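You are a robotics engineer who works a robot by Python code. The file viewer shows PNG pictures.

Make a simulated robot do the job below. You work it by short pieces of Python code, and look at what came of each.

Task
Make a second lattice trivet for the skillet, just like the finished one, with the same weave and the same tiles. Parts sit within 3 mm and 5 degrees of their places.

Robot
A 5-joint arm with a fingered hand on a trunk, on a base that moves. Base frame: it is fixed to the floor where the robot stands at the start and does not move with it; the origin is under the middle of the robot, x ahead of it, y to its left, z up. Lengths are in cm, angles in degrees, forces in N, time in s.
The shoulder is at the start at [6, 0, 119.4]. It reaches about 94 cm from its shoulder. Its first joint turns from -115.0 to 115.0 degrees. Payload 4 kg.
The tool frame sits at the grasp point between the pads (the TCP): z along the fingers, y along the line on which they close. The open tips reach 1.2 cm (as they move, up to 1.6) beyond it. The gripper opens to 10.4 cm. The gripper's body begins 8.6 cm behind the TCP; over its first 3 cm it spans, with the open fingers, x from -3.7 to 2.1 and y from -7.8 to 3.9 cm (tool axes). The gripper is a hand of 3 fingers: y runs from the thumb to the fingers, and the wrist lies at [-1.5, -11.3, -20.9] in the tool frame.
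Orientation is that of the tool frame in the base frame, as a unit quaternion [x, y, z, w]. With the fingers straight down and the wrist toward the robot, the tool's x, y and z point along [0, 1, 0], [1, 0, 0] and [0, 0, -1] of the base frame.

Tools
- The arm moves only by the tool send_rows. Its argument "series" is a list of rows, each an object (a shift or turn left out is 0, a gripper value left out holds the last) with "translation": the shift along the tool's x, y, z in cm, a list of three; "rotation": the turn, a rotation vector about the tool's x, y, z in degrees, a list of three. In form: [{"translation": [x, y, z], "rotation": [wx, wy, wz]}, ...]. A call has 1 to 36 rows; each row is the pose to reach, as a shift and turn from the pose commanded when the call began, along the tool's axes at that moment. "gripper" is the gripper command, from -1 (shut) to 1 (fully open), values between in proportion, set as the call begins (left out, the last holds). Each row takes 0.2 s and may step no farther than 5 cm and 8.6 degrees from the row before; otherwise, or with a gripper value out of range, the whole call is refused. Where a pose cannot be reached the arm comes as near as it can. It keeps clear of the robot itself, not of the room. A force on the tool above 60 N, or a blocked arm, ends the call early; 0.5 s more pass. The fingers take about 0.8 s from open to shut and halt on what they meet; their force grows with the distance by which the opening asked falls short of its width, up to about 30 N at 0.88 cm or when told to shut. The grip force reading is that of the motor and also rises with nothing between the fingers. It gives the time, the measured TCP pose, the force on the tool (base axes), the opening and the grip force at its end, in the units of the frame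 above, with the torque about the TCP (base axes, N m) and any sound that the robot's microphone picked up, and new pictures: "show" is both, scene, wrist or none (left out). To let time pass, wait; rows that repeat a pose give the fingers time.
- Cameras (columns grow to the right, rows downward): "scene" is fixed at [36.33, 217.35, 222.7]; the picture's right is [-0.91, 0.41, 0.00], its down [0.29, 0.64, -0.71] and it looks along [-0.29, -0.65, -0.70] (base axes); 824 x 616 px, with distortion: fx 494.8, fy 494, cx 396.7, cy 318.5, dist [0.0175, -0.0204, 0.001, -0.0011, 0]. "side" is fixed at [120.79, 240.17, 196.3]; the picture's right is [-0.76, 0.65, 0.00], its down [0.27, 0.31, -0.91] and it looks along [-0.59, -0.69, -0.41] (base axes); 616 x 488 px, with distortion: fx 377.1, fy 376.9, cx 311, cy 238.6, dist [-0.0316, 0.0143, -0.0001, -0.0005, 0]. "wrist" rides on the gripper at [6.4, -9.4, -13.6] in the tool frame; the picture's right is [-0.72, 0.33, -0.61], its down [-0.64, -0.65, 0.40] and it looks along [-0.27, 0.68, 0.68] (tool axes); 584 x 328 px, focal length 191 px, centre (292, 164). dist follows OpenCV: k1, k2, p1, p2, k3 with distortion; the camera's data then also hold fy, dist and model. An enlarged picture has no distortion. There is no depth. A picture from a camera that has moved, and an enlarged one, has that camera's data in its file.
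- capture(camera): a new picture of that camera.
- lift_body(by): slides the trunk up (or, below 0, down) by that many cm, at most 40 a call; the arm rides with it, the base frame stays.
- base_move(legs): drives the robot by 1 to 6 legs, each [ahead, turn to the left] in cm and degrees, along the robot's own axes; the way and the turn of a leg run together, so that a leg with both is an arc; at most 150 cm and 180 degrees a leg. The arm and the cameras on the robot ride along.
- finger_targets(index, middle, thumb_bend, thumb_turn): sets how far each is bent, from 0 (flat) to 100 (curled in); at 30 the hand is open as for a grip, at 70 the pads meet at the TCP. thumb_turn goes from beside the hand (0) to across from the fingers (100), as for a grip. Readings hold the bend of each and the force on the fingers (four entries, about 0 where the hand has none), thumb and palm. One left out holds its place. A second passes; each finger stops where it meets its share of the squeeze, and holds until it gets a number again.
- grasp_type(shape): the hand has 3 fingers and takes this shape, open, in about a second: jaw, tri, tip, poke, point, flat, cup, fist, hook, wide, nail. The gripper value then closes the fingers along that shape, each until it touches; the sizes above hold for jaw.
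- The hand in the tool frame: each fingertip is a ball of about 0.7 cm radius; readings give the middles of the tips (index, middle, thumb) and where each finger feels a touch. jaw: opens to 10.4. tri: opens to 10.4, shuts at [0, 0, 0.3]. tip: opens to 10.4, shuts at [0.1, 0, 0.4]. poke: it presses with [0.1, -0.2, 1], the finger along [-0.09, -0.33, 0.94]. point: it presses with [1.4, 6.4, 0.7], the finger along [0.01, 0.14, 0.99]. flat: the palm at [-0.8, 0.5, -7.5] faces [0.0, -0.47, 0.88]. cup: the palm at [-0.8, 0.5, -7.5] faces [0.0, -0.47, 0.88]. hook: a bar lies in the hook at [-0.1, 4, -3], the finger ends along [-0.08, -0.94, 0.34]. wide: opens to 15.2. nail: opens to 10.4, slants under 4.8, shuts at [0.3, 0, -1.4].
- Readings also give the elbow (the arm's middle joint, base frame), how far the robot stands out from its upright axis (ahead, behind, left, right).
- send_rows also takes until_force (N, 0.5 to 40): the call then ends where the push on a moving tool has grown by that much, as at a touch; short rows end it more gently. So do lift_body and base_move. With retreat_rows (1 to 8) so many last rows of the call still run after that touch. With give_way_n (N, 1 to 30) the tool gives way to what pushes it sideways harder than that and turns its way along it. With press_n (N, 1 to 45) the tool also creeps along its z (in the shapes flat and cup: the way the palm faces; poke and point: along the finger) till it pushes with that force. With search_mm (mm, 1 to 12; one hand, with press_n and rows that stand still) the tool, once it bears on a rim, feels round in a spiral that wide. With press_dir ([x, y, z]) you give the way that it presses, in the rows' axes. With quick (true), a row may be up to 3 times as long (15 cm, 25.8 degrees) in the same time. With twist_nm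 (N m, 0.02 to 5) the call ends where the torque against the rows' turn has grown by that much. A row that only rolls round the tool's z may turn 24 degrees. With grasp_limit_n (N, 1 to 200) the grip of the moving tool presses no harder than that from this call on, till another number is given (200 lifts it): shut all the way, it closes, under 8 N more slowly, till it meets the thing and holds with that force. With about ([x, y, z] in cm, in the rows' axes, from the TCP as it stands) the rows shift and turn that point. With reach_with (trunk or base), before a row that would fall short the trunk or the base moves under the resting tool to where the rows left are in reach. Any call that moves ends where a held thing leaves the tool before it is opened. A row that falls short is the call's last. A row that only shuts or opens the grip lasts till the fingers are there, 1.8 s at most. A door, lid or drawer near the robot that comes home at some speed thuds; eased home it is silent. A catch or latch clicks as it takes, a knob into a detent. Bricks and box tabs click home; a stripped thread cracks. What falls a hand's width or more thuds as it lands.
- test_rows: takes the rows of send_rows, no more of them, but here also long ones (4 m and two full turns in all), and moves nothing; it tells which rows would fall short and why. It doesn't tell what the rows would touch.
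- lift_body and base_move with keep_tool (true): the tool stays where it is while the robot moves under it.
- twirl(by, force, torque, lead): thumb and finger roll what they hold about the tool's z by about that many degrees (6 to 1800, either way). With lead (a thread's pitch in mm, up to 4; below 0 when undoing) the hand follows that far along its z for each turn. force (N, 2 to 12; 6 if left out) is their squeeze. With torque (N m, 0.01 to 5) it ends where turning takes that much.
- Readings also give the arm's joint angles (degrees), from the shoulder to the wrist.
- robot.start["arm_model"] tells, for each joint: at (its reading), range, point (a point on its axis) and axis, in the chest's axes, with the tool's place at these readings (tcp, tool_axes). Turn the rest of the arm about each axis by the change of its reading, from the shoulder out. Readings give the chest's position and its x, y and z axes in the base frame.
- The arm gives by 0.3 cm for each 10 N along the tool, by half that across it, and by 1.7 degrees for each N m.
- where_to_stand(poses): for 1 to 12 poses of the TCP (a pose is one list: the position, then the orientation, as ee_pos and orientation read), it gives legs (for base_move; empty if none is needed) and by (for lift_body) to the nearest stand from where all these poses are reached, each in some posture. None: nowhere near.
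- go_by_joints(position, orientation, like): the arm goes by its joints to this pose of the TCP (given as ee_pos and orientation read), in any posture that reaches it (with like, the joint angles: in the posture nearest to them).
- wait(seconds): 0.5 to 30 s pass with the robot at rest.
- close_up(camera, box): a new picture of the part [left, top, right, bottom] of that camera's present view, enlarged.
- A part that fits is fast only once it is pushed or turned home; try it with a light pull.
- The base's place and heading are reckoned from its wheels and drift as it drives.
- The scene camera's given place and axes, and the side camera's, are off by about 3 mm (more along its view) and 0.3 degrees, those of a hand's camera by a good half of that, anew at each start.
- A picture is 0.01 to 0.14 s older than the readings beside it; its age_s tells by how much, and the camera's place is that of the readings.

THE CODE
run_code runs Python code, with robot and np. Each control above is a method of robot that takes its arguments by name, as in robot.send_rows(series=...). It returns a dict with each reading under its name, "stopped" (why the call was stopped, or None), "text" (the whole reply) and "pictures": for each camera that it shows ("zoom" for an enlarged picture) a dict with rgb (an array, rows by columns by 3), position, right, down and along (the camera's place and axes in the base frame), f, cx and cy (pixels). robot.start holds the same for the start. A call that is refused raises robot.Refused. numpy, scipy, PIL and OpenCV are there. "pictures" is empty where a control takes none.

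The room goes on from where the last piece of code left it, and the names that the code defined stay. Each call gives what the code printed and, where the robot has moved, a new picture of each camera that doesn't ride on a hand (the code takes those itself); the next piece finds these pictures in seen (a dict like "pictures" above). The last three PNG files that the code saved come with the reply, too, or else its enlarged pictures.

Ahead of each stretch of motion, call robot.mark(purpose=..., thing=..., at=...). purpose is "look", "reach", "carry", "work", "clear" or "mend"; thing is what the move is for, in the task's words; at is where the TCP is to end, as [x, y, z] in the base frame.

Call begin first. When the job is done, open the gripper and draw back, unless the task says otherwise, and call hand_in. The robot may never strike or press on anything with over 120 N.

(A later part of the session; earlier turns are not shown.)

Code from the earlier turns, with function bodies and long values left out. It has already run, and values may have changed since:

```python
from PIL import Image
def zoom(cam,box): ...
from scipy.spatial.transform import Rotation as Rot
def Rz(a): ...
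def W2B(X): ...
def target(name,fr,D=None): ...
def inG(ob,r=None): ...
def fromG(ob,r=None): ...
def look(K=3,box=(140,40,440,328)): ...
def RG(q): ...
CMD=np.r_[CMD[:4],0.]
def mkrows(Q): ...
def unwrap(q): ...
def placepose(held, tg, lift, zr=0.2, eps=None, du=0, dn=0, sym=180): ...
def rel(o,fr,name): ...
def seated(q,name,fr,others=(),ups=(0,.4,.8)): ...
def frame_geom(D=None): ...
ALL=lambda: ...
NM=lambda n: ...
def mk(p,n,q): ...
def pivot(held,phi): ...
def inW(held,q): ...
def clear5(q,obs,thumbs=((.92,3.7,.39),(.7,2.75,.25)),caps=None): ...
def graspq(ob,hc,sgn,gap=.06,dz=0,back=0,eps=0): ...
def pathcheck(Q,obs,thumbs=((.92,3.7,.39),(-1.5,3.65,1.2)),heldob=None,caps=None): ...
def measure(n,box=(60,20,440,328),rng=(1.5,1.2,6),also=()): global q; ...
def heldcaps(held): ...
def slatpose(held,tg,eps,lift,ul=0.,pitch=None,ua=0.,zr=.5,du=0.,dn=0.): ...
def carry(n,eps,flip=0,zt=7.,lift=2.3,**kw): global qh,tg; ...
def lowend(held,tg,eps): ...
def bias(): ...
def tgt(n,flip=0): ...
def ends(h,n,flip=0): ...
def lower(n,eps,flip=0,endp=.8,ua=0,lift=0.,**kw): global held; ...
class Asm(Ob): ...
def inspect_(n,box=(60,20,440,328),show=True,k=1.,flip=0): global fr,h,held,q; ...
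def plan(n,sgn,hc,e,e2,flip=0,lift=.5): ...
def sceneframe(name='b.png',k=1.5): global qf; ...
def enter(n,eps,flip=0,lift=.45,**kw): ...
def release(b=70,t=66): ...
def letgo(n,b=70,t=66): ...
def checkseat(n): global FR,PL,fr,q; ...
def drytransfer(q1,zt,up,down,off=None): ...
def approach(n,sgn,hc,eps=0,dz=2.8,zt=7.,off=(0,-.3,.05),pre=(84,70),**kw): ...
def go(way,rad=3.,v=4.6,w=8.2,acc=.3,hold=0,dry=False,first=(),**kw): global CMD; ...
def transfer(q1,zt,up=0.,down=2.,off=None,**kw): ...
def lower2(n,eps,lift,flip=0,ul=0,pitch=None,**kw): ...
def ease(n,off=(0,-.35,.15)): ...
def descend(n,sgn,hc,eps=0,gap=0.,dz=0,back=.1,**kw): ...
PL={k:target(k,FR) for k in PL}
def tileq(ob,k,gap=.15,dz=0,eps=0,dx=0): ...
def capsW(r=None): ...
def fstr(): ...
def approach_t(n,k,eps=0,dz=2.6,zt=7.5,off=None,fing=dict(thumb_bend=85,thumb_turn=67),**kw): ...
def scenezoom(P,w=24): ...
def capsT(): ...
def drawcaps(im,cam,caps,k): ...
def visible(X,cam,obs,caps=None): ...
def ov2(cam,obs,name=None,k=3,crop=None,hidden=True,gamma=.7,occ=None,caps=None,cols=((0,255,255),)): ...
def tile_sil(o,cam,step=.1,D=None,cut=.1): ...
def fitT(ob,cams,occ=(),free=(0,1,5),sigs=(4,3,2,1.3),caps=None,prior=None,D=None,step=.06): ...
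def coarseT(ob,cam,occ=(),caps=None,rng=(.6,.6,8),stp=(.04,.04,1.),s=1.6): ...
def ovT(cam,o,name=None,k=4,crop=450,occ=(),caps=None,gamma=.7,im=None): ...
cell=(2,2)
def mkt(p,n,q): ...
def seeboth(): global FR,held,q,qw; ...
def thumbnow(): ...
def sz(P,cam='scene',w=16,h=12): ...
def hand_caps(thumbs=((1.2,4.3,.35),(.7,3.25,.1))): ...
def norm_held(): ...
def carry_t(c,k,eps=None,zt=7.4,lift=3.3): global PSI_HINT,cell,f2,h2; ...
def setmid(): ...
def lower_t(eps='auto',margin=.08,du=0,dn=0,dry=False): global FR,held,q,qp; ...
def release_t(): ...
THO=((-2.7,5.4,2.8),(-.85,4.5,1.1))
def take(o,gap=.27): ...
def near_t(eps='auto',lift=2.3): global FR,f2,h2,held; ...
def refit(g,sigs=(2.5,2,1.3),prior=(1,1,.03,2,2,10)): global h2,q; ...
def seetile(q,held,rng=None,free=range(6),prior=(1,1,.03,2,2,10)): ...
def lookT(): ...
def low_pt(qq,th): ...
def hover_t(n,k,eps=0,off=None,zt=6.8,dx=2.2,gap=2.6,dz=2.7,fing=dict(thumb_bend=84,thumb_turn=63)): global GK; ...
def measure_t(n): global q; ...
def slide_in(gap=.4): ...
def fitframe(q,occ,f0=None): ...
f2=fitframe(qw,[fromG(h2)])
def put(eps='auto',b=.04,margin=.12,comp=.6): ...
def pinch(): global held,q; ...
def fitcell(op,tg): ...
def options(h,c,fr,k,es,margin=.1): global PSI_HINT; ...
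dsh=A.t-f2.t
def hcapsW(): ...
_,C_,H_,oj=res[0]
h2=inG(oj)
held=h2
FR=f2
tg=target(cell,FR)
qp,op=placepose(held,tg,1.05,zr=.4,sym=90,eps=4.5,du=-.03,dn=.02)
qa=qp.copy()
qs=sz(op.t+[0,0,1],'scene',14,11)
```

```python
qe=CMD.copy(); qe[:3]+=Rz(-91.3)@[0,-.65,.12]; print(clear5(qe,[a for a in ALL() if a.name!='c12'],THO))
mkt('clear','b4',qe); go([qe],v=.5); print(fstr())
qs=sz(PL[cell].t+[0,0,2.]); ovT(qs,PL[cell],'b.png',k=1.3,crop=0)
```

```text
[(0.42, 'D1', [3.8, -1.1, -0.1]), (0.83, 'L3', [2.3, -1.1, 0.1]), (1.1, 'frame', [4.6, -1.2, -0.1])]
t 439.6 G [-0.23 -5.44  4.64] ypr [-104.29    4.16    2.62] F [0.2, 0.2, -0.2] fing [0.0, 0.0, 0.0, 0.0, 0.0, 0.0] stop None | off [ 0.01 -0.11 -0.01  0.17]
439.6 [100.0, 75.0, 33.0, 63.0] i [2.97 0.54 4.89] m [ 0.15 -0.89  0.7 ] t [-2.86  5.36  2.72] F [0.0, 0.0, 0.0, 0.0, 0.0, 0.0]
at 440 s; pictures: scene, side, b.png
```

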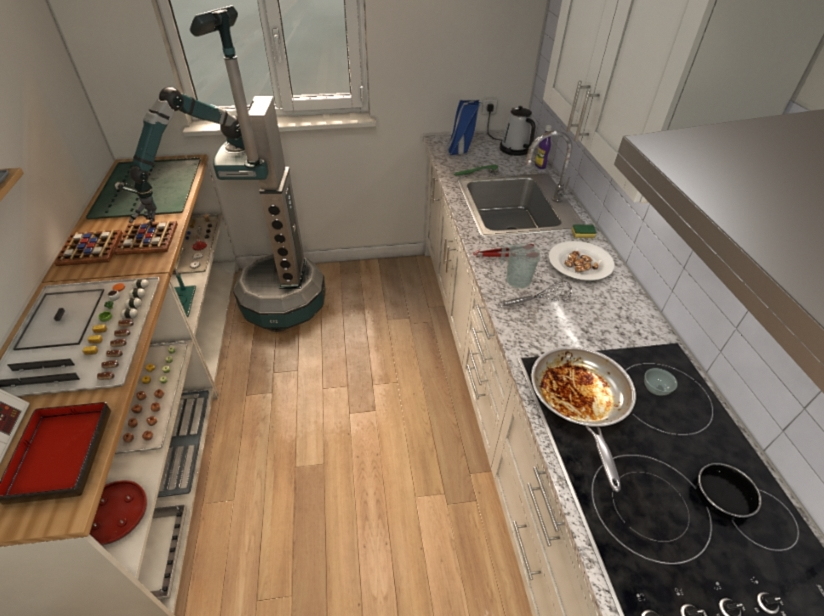

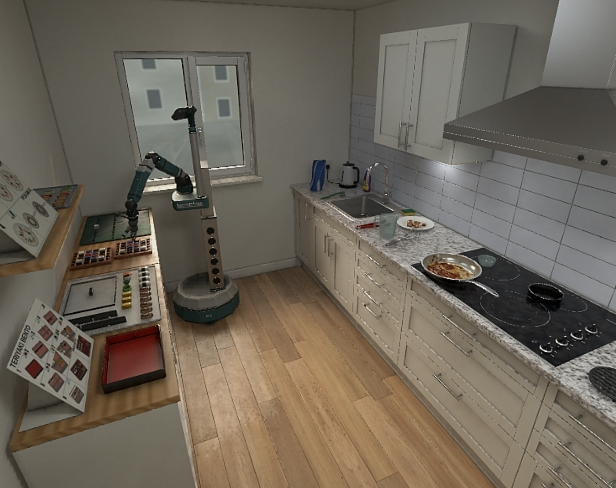

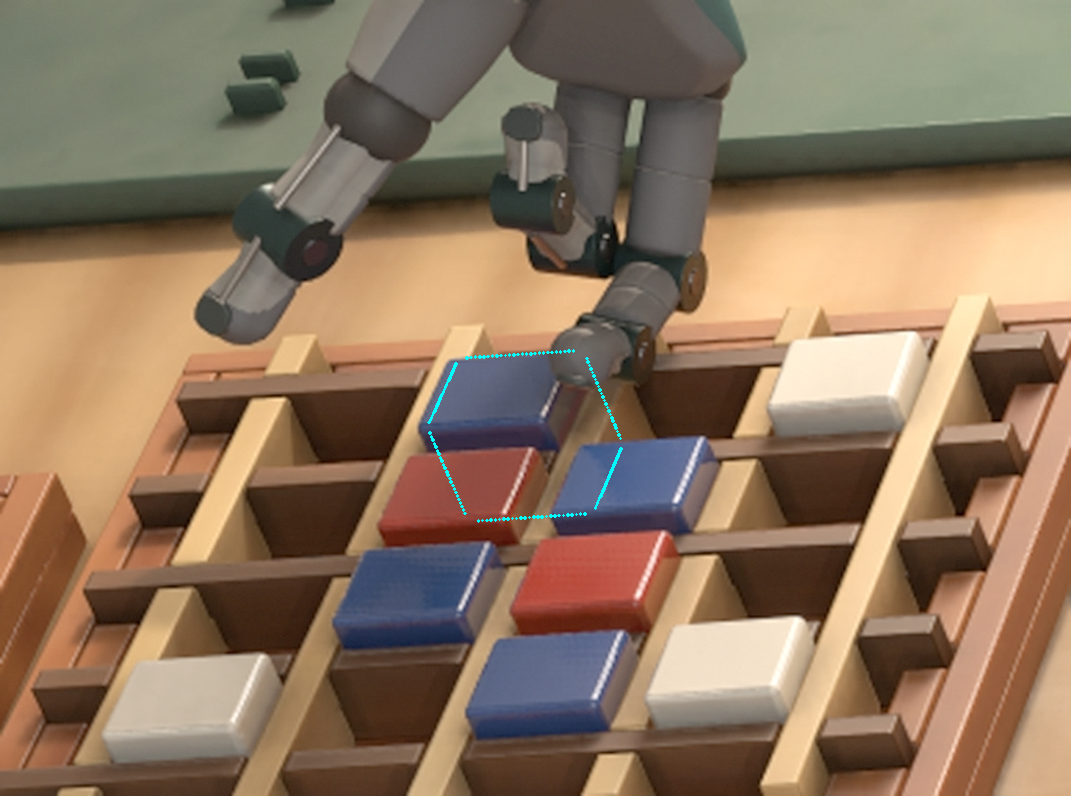

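```python
TIH=np.array([.9,1.3,-2.05]); TY=10.; hover_t('w2',3,eps=0); o=measure_t('w2'); sceneframe('b.png')
```

```text
15 rows, least room (2.78, 'w2', [3.8, 1.0, 1.2], 12)
t 443.0 G [ 21.62 -45.85   5.14] ypr [-107.73    0.08    0.32] F [-0.6, -0.3, 0.2] fing [0.1, 0.0, 0.0, 0.0, 0.0, 0.0] stop None | off [ 0.09 -0.02 -0.16 -0.35]
443.0 [100.0, 75.0, 34.0, 64.0] i [2.97 0.54 4.89] m [ 0.15 -0.89  0.7 ] t [-2.33  5.26  2.44] F [0.1, 0.0, 0.0, 0.0, 0.0, 0.0]
444.3 [100.0, 75.0, 81.0, 68.0] i [2.97 0.54 4.89] m [ 0.15 -0.89  0.7 ] t [-0.65  4.6   0.84] F [0.0, 0.1, 0.0, 0.0, 0.0, 0.1] [ 0.09 -0.01 -0.14 -0.25]
was [ 24.33 -49.95   0.3 ] -7.37 now [ 24.26 -50.23   0.62] -8.03 n 212/212 inl 0.96 med 0.15 [0.01 0.01 0.03 0.22] {1: (42, -0.15), 2: (42, 0.28), 5: (42, -0.12), 6: (42, 0.05), 9: (22, 0.75), 10: (22, -0.19)}
scene frame [-0.37 -0.2   0.02] -1.45 n 2187/2325 inl 0.65 med 0.73
at 444 s; pictures: scene, side, a.png, b.png
```

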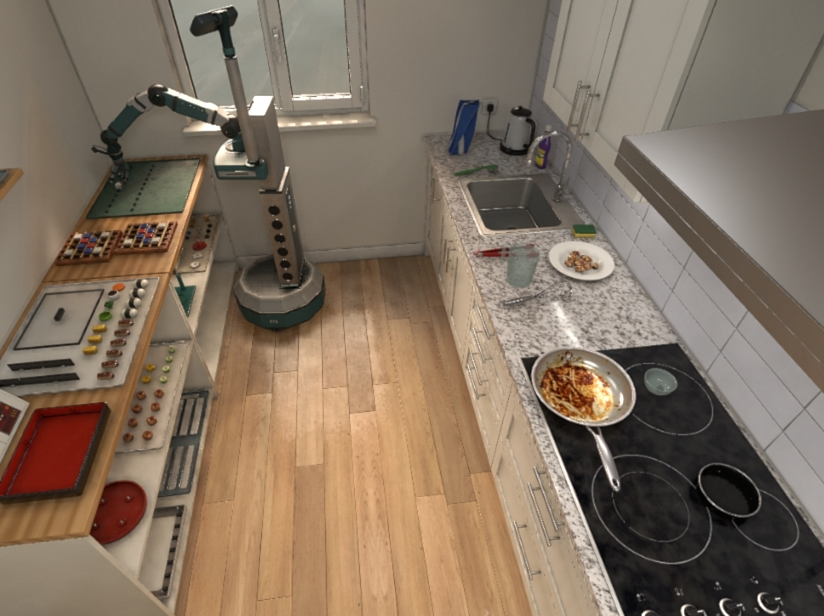

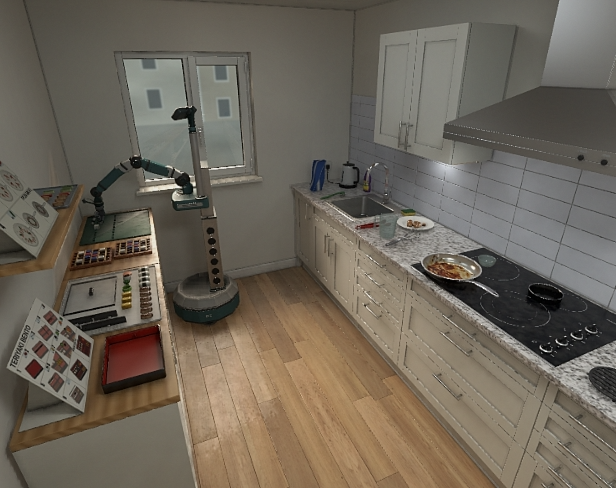

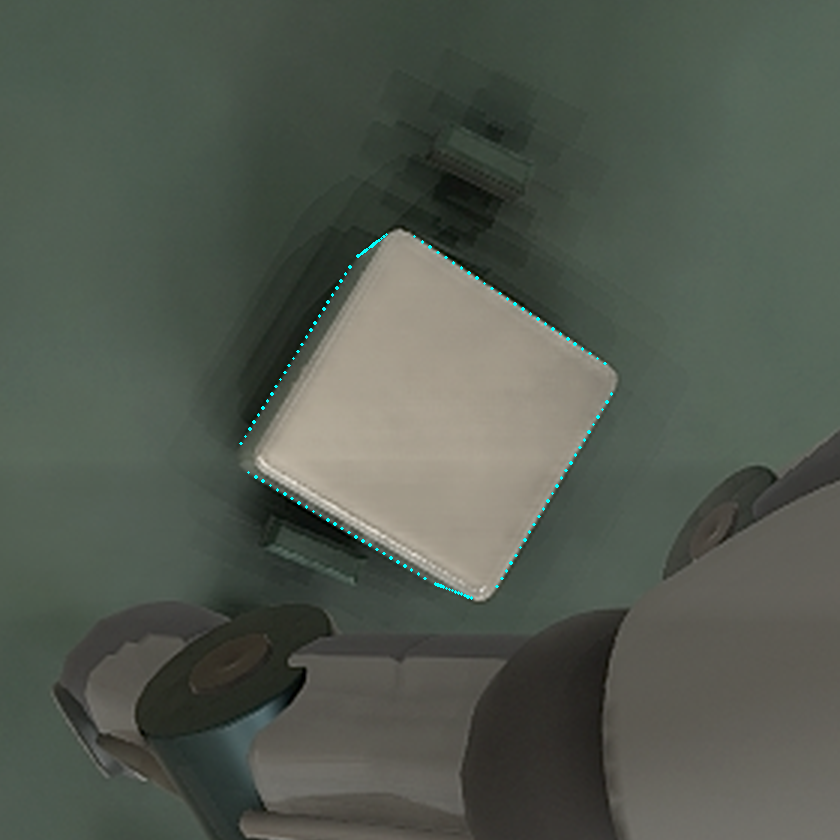

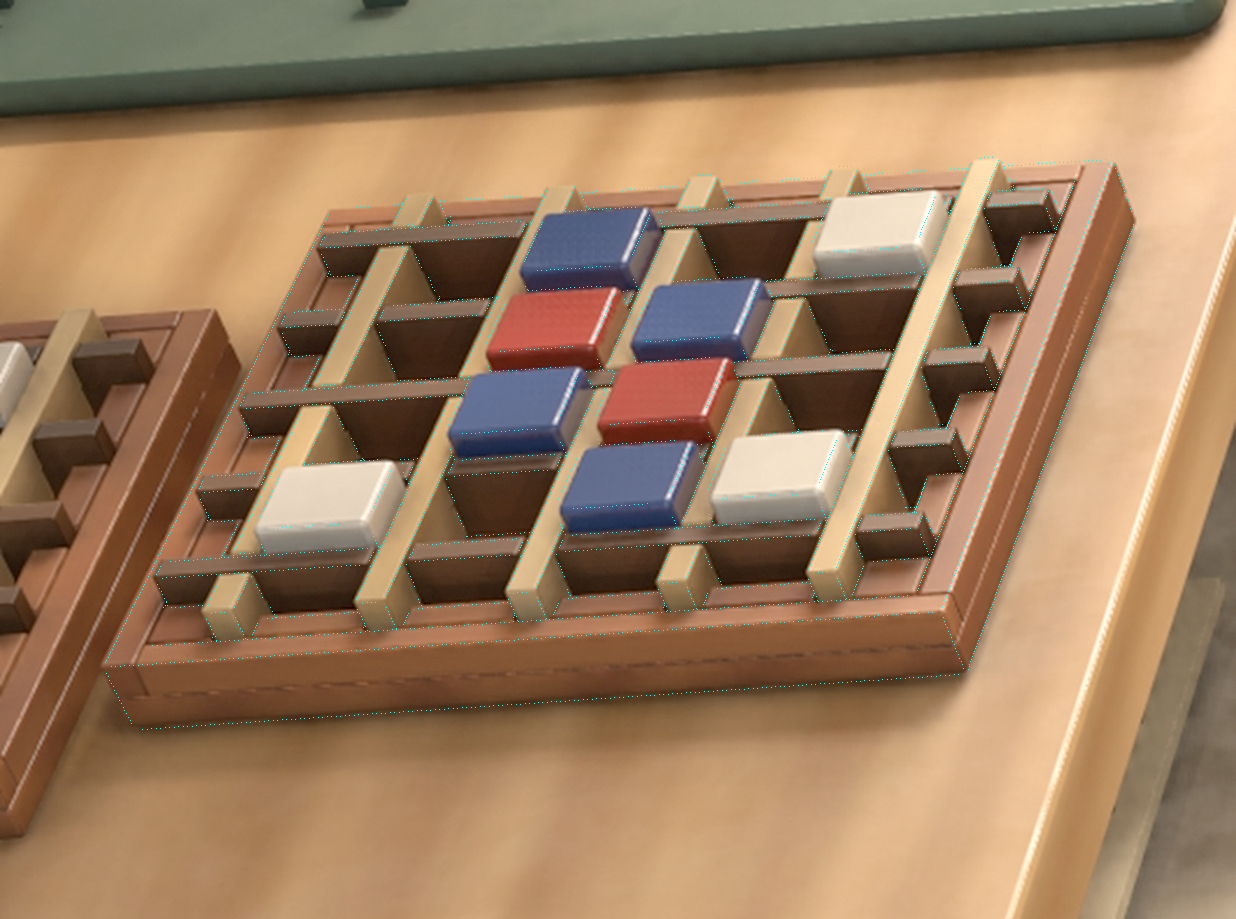

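```python
GAP=.35; take(o,gap=.36)
```

```text
room (1.45, 'peg', [0.7, 4.2, 0.3], 8) [1.62, 1.44, 1.3, 1.26, 0.89, 0.45, 0.25, 0.15, 0.15] [ 62.2 103.1  -5. ]
t 446.4 G [ 23.05 -48.99   2.71] ypr [-108.      0.12    0.34] F [-0.6, 0.6, -0.2] fing [0.0, 0.1, 0.0, 0.0, 0.1, 0.0] stop None | off [ 0.04 -0.13  0.04  0.03]
446.4 [100.0, 75.0, 88.0, 68.0] i [2.97 0.54 4.89] m [ 0.15 -0.89  0.7 ] t [0.76 4.17 0.2 ] F [0.0, 0.1, 0.0, 0.0, 0.1, 0.0]
447.3 [100.0, 75.0, 87.0, 76.0] i [2.97 0.54 4.89] m [ 0.15 -0.99  0.69] t [0.87 3.4  0.09] F [0.1, 9.5, 0.0, 0.0, 10.2, 0.0] [0.0, -0.4, 0.2] [None, array([ 1.49, -0.16, -0.11]), array([0.81, 2.73, 0.43])]
held w2 t=[ 0.99  1.34 -2.11] ypr=[10.38  0.1  -0.26] n 105/110 inl 1.00 med 0.09 {1: (15, -0.15), 3: (42, 0.0), 6: (4, -0.14), 10: (22, -0.18), 11: (22, -0.02)}
at 447 s; pictures: scene, side, a.png
```

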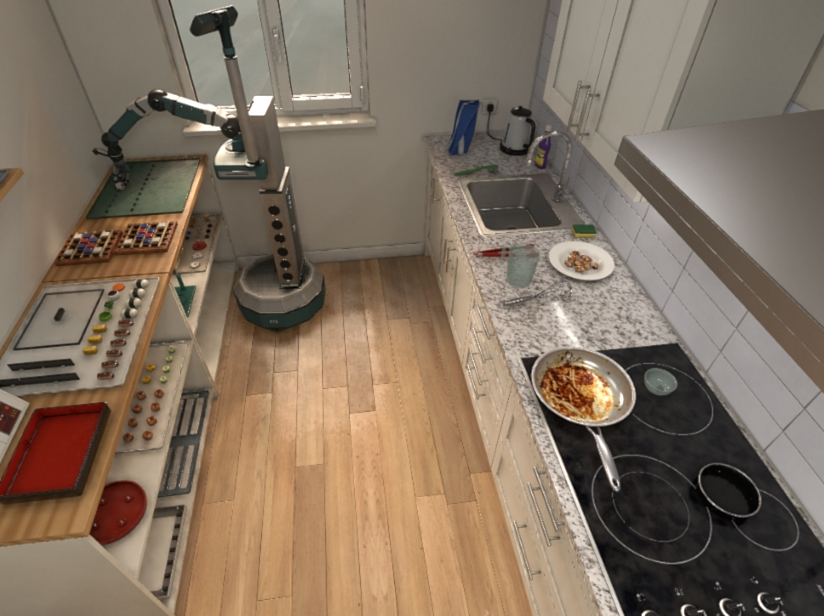

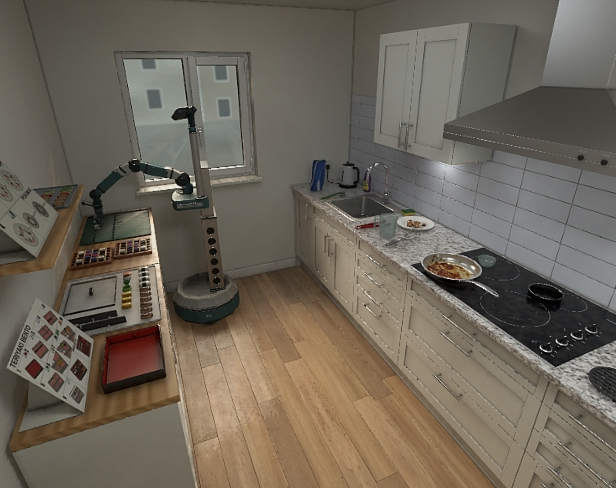

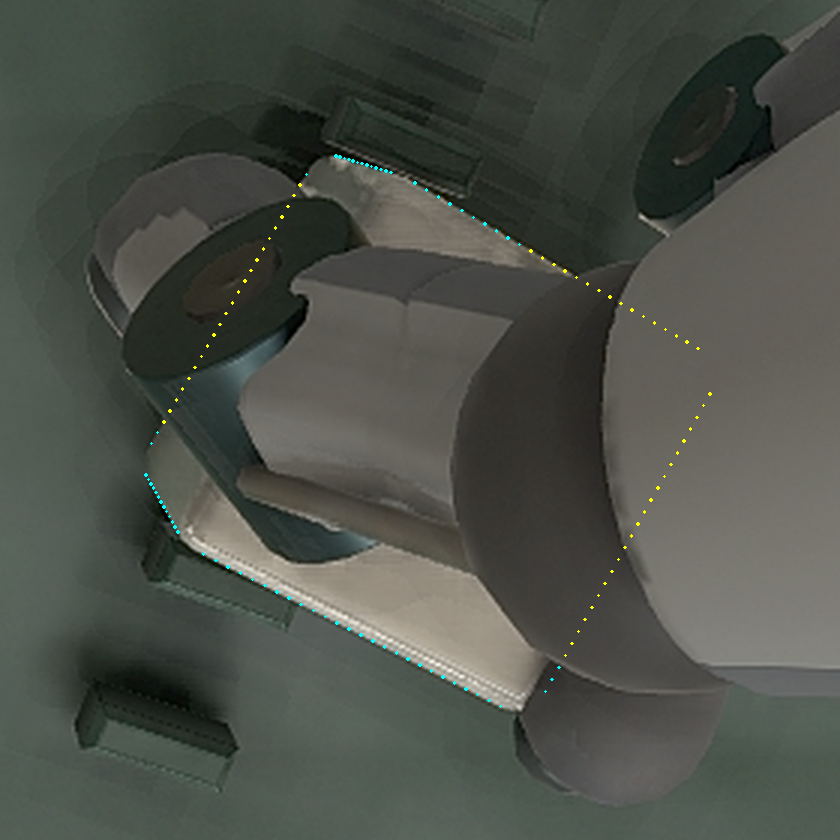

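```python
FR.t[:]=[-.36,-.02,.08]; carry_t((1,1),0,eps=0,zt=7.4)
```

```text
place [  4.26  -7.26   4.21 -11.7    0.  ] w2 t=[ 5.5  -6.15  2.11] ypr=[-1.32  0.1  -0.26] [61.2 48.9 37.2] [(0.28, 'D1', [4.6, -1.2, -0.1]), (0.29, 'L1', [3.8, -1.2, -0.1]), (0.53, 'D2', [0.9, 3.4, 0.1])]
17 (1.33, 'D2', [1.9, 2.6, -1.7], 14) (2.48, 'D1', [4.6, -1.2, -0.1], 14)
t 451.0 G [ 4.21 -7.41  6.59] ypr [-11.78  -0.06   0.17] F [-0.9, 0.1, -1.2] fing [0.1, 10.2, 0.0, 0.1, 10.0, 0.0] stop None | off [-0.05 -0.15  0.08 -0.08]
451.0 [100.0, 75.0, 87.0, 77.0] i [2.97 0.54 4.89] m [ 0.15 -0.99  0.69] t [0.74 3.41 0.13] F [0.1, 10.2, 0.0, 0.1, 10.0, 0.0]
held w2 t=[ 0.97  1.31 -2.11] ypr=[10.87  0.27 -0.31] n 106/111 inl 0.98 med 0.10 {2: (4, 0.53), 5: (42, 0.01), 7: (16, 0.13), 9: (22, 0.09), 11: (22, -0.05)}
frame frame t=[-0.35  0.09  0.05] ypr=[-1.32  0.4   0.18] n 4656/4775 inl 0.76 med 0.62
at 451 s; pictures: scene, side, a.png, b.png
```

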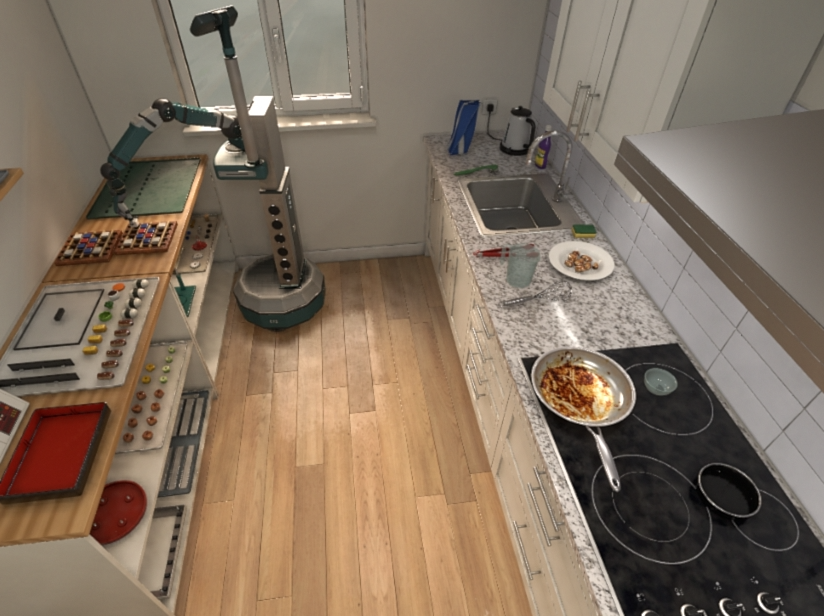

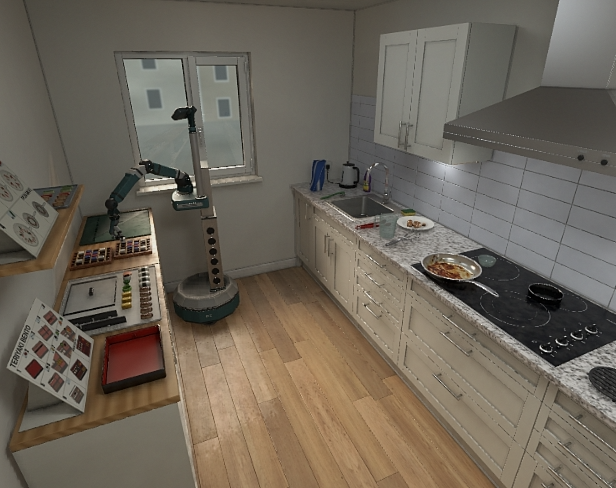

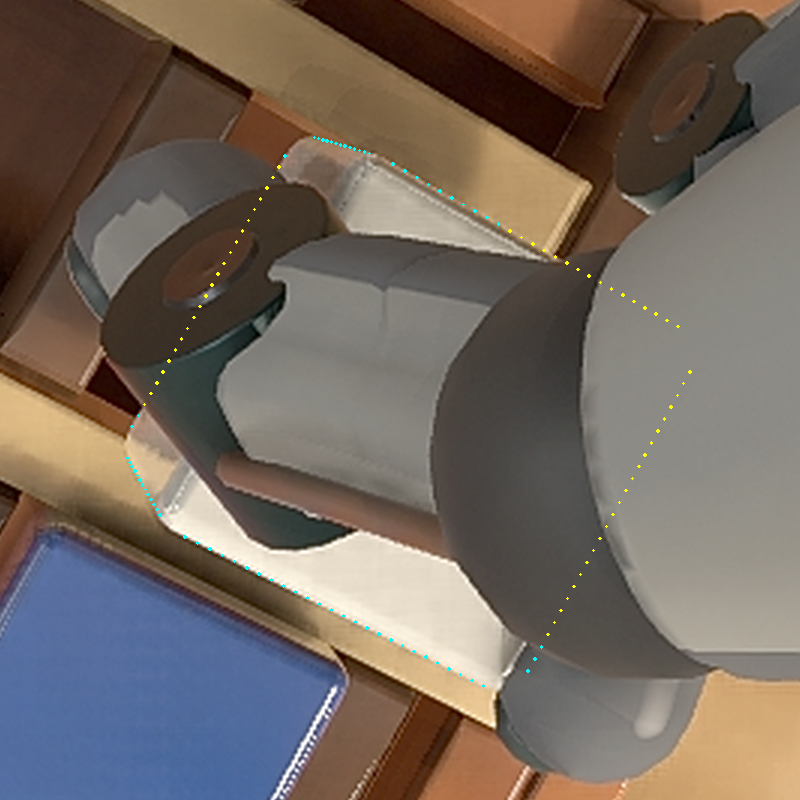

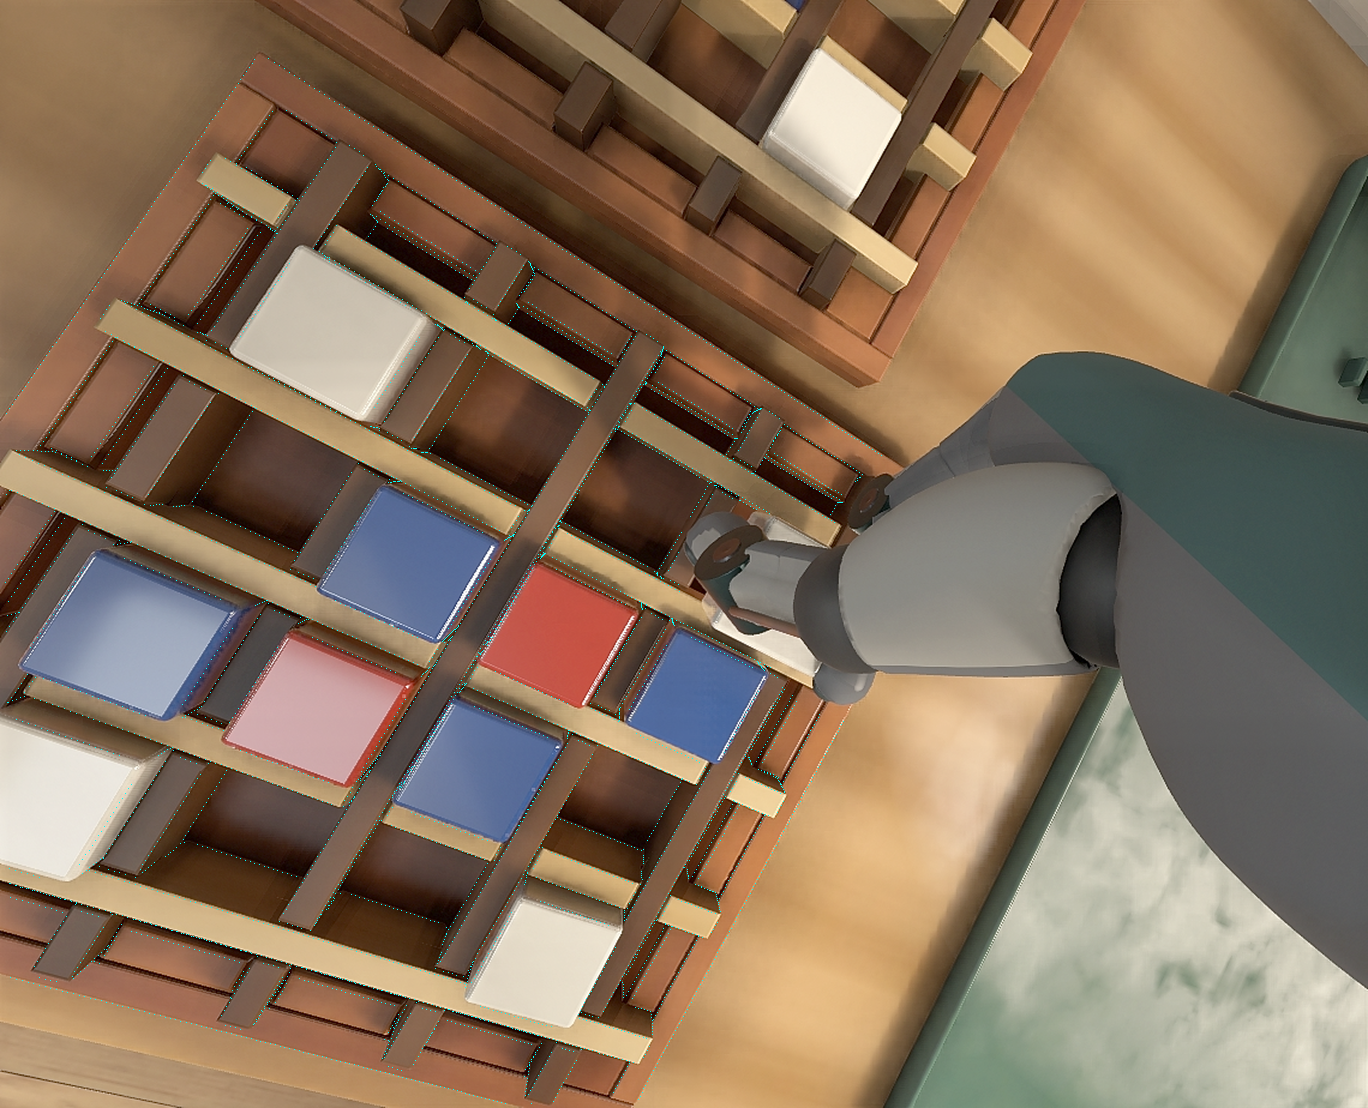

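```python
put(eps=0,b=0.,comp=.6)
```

```text
lift 0.90 [  4.26  -7.22   4.02 -12.19   0.  ] w2 t=[ 5.48 -6.14  1.91] ypr=[-1.32  0.27 -0.31] [(0.16, 'L1', [3.8, -1.2, -0.1]), (0.31, 'D1', [1.9, -1.1, 0.1]), (0.41, 'D2', [0.7, 3.4, 0.1])]
t 453.2 G [ 4.32 -7.18  4.14] ypr [-12.32  -0.01   0.16] F [-0.3, -0.2, 1.8] fing [0.1, 11.1, 0.0, 0.0, 10.2, 0.1] stop None | off [ 0.06  0.04  0.12 -0.12]
453.2 [100.0, 75.0, 86.0, 77.0] i [2.97 0.54 4.89] m [-0.03 -1.    0.75] t [0.74 3.41 0.13] F [0.1, 11.1, 0.0, 0.0, 10.2, 0.1]
held w2 t=[ 0.93  1.3  -2.11] ypr=[10.63  0.6  -0.03] | vs seat [-0.08 -0.09  0.91] n 107/109 inl 0.84 med 0.15
not released
at 453 s; pictures: scene, side, a.png
```

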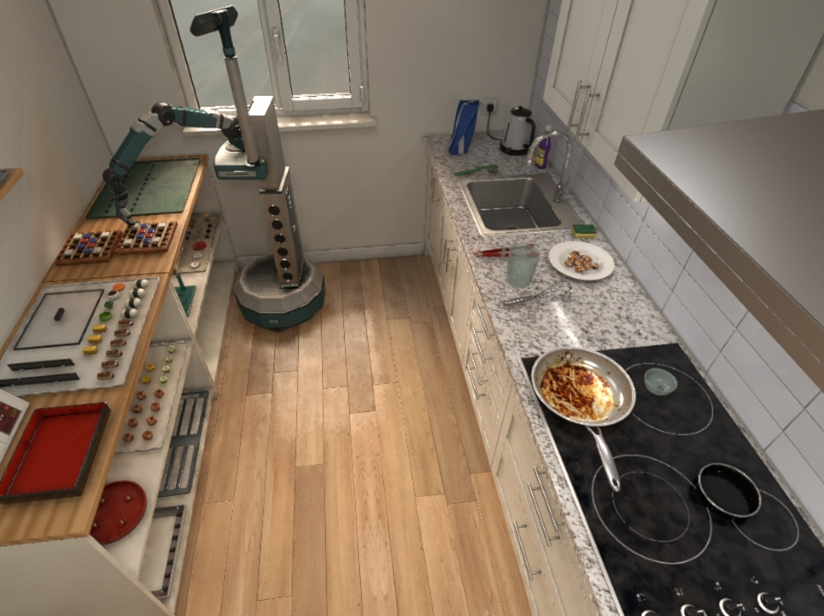

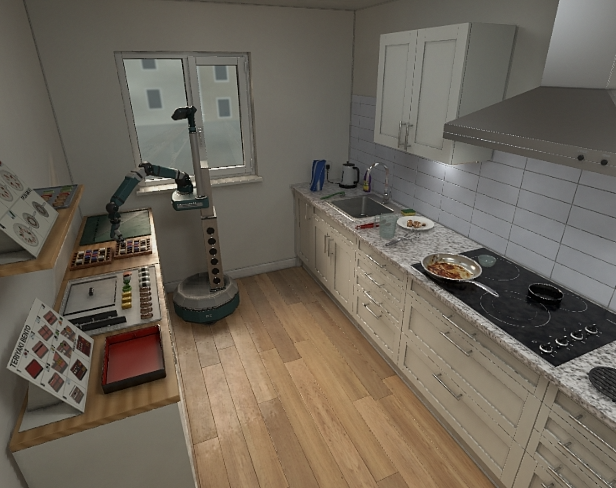

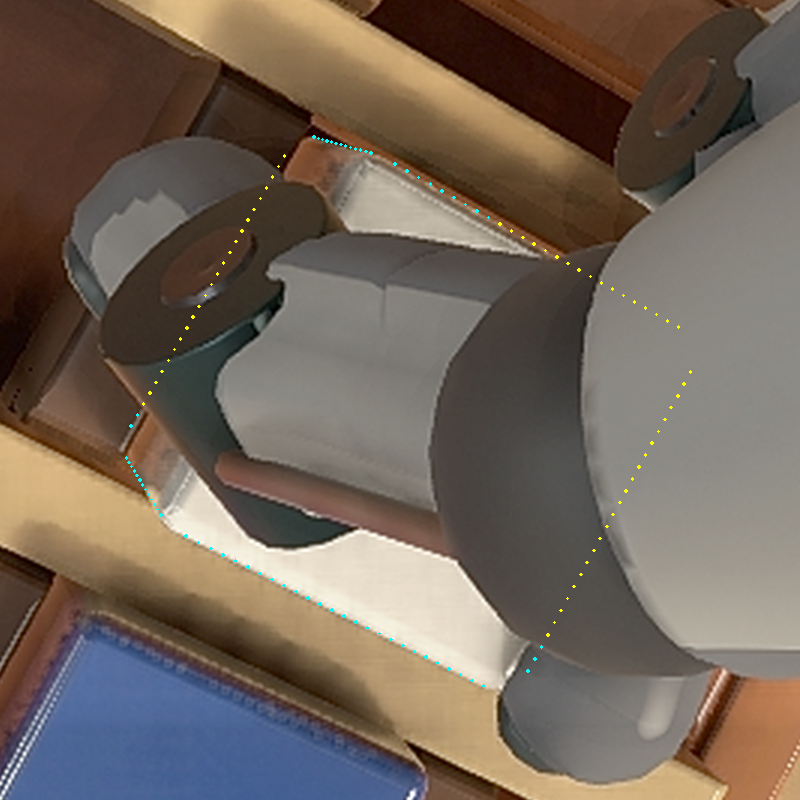

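```python
release_t()
```

```text
454.5 [100.0, 76.0, 35.0, 63.0] i [2.97 0.54 4.89] m [-0.03 -1.    0.75] t [-1.06  5.14  1.56] F [0.0, 1.8, 0.0, 0.0, 0.0, 0.0] [-0.5, -0.7, 1.2] [None, array([ 1.61, -0.51, -0.66]), None]
at 454 s; pictures: scene, side, b.png
```

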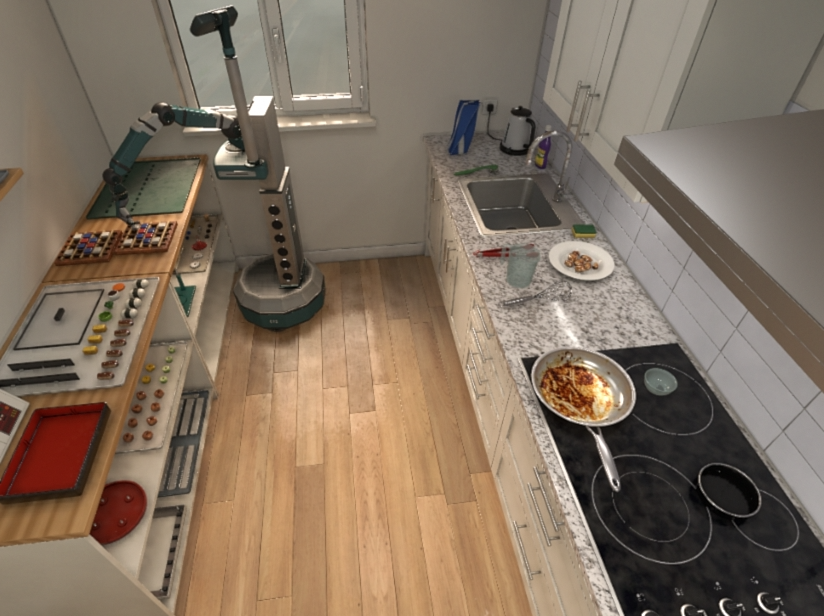

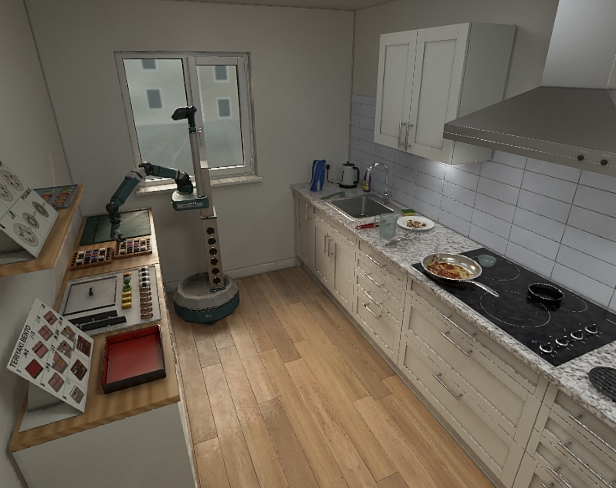

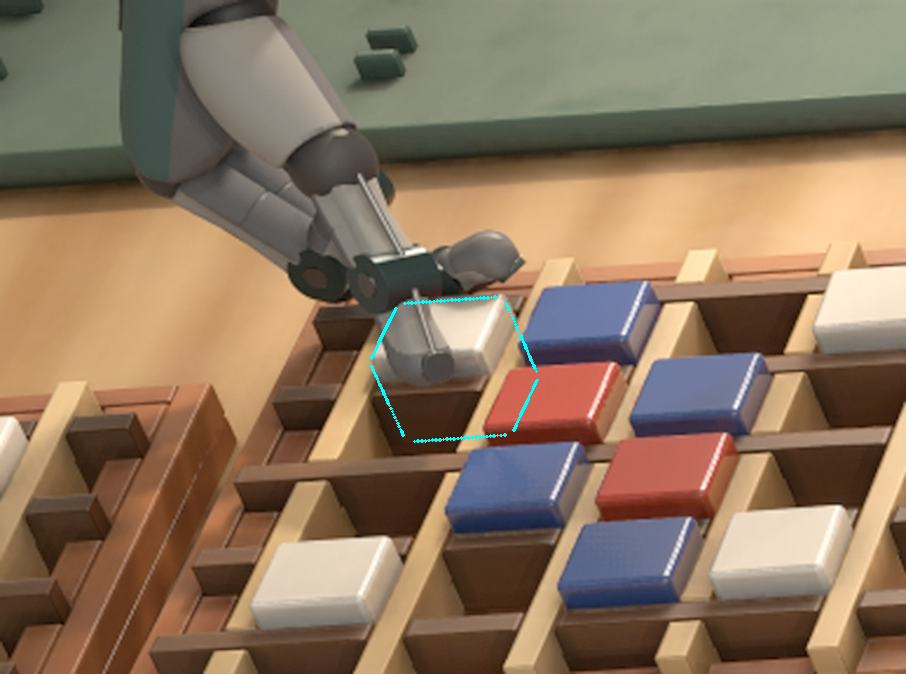

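```python
qb=np.array([4.,-15.,13.,CMD[3],0.]); c=CMD.copy(); c[:3]+=Rz(c[3])@[0,-.25,.35]; a=c.copy(); a[2]=9.
Q=go([a,qb],rad=3.,first=[c],dry=True); print(Q.round(1),pathcheck(Q[1:],ALL(),THO))
robot.mark(purpose='clear',thing='trivet',at=[float(x) for x in W2B(qb[:3])]); go([a,qb],rad=3.,first=[c]); print(fstr())
z=zoom('scene',[52,214,184,272]); Image.fromarray(z['rgb']).resize((1648,int(z['rgb'].shape[0]*1648/z['rgb'].shape[1])),Image.LANCZOS).save('a.png')
qw=look(3,(60,0,470,300)); Image.fromarray((255*(qw['rgb']/255.)**.75).astype(np.uint8)).save('b.png')
fs=sceneframe('c.png')
```

```text
8 rows; reach 56.71340854904267 61.00298169965251
[[  4.2  -7.5   4.4 -12.2   0. ]
 [  4.2  -7.5   5.1 -12.2   0. ]
 [  4.2  -7.6   7.2 -12.2   0. ]
 [  4.2  -9.2   9.8 -12.2   0. ]
 [  4.1 -11.7  11.2 -12.2   0. ]
 [  4.  -13.5  12.2 -12.2   0. ]
 [  4.  -14.6  12.8 -12.2   0. ]
 [  4.  -15.   13.  -12.2   0. ]] (1.21, 'L1', [4.5, -1.2, -0.1], 0)
t 456.6 G [  4.1  -15.24  12.94] ypr [-12.32  -0.01   0.16] F [-0.5, -1.0, 0.3] fing [0.0, 0.0, 0.0, 0.0, 0.1, 0.1] stop None | off [ 0.1  -0.24 -0.06 -0.12]
456.6 [100.0, 75.0, 33.0, 65.0] i [2.97 0.54 4.89] m [ 0.1  -0.98  0.71] t [-2.71  5.54  2.83] F [0.0, 0.0, 0.0, 0.0, 0.1, 0.1]
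scene frame [-0.44 -0.08  0.05] -1.3 n 2040/2305 inl 0.61 med 0.74
at 457 s; pictures: scene, side, a.png, b.png, c.png
```

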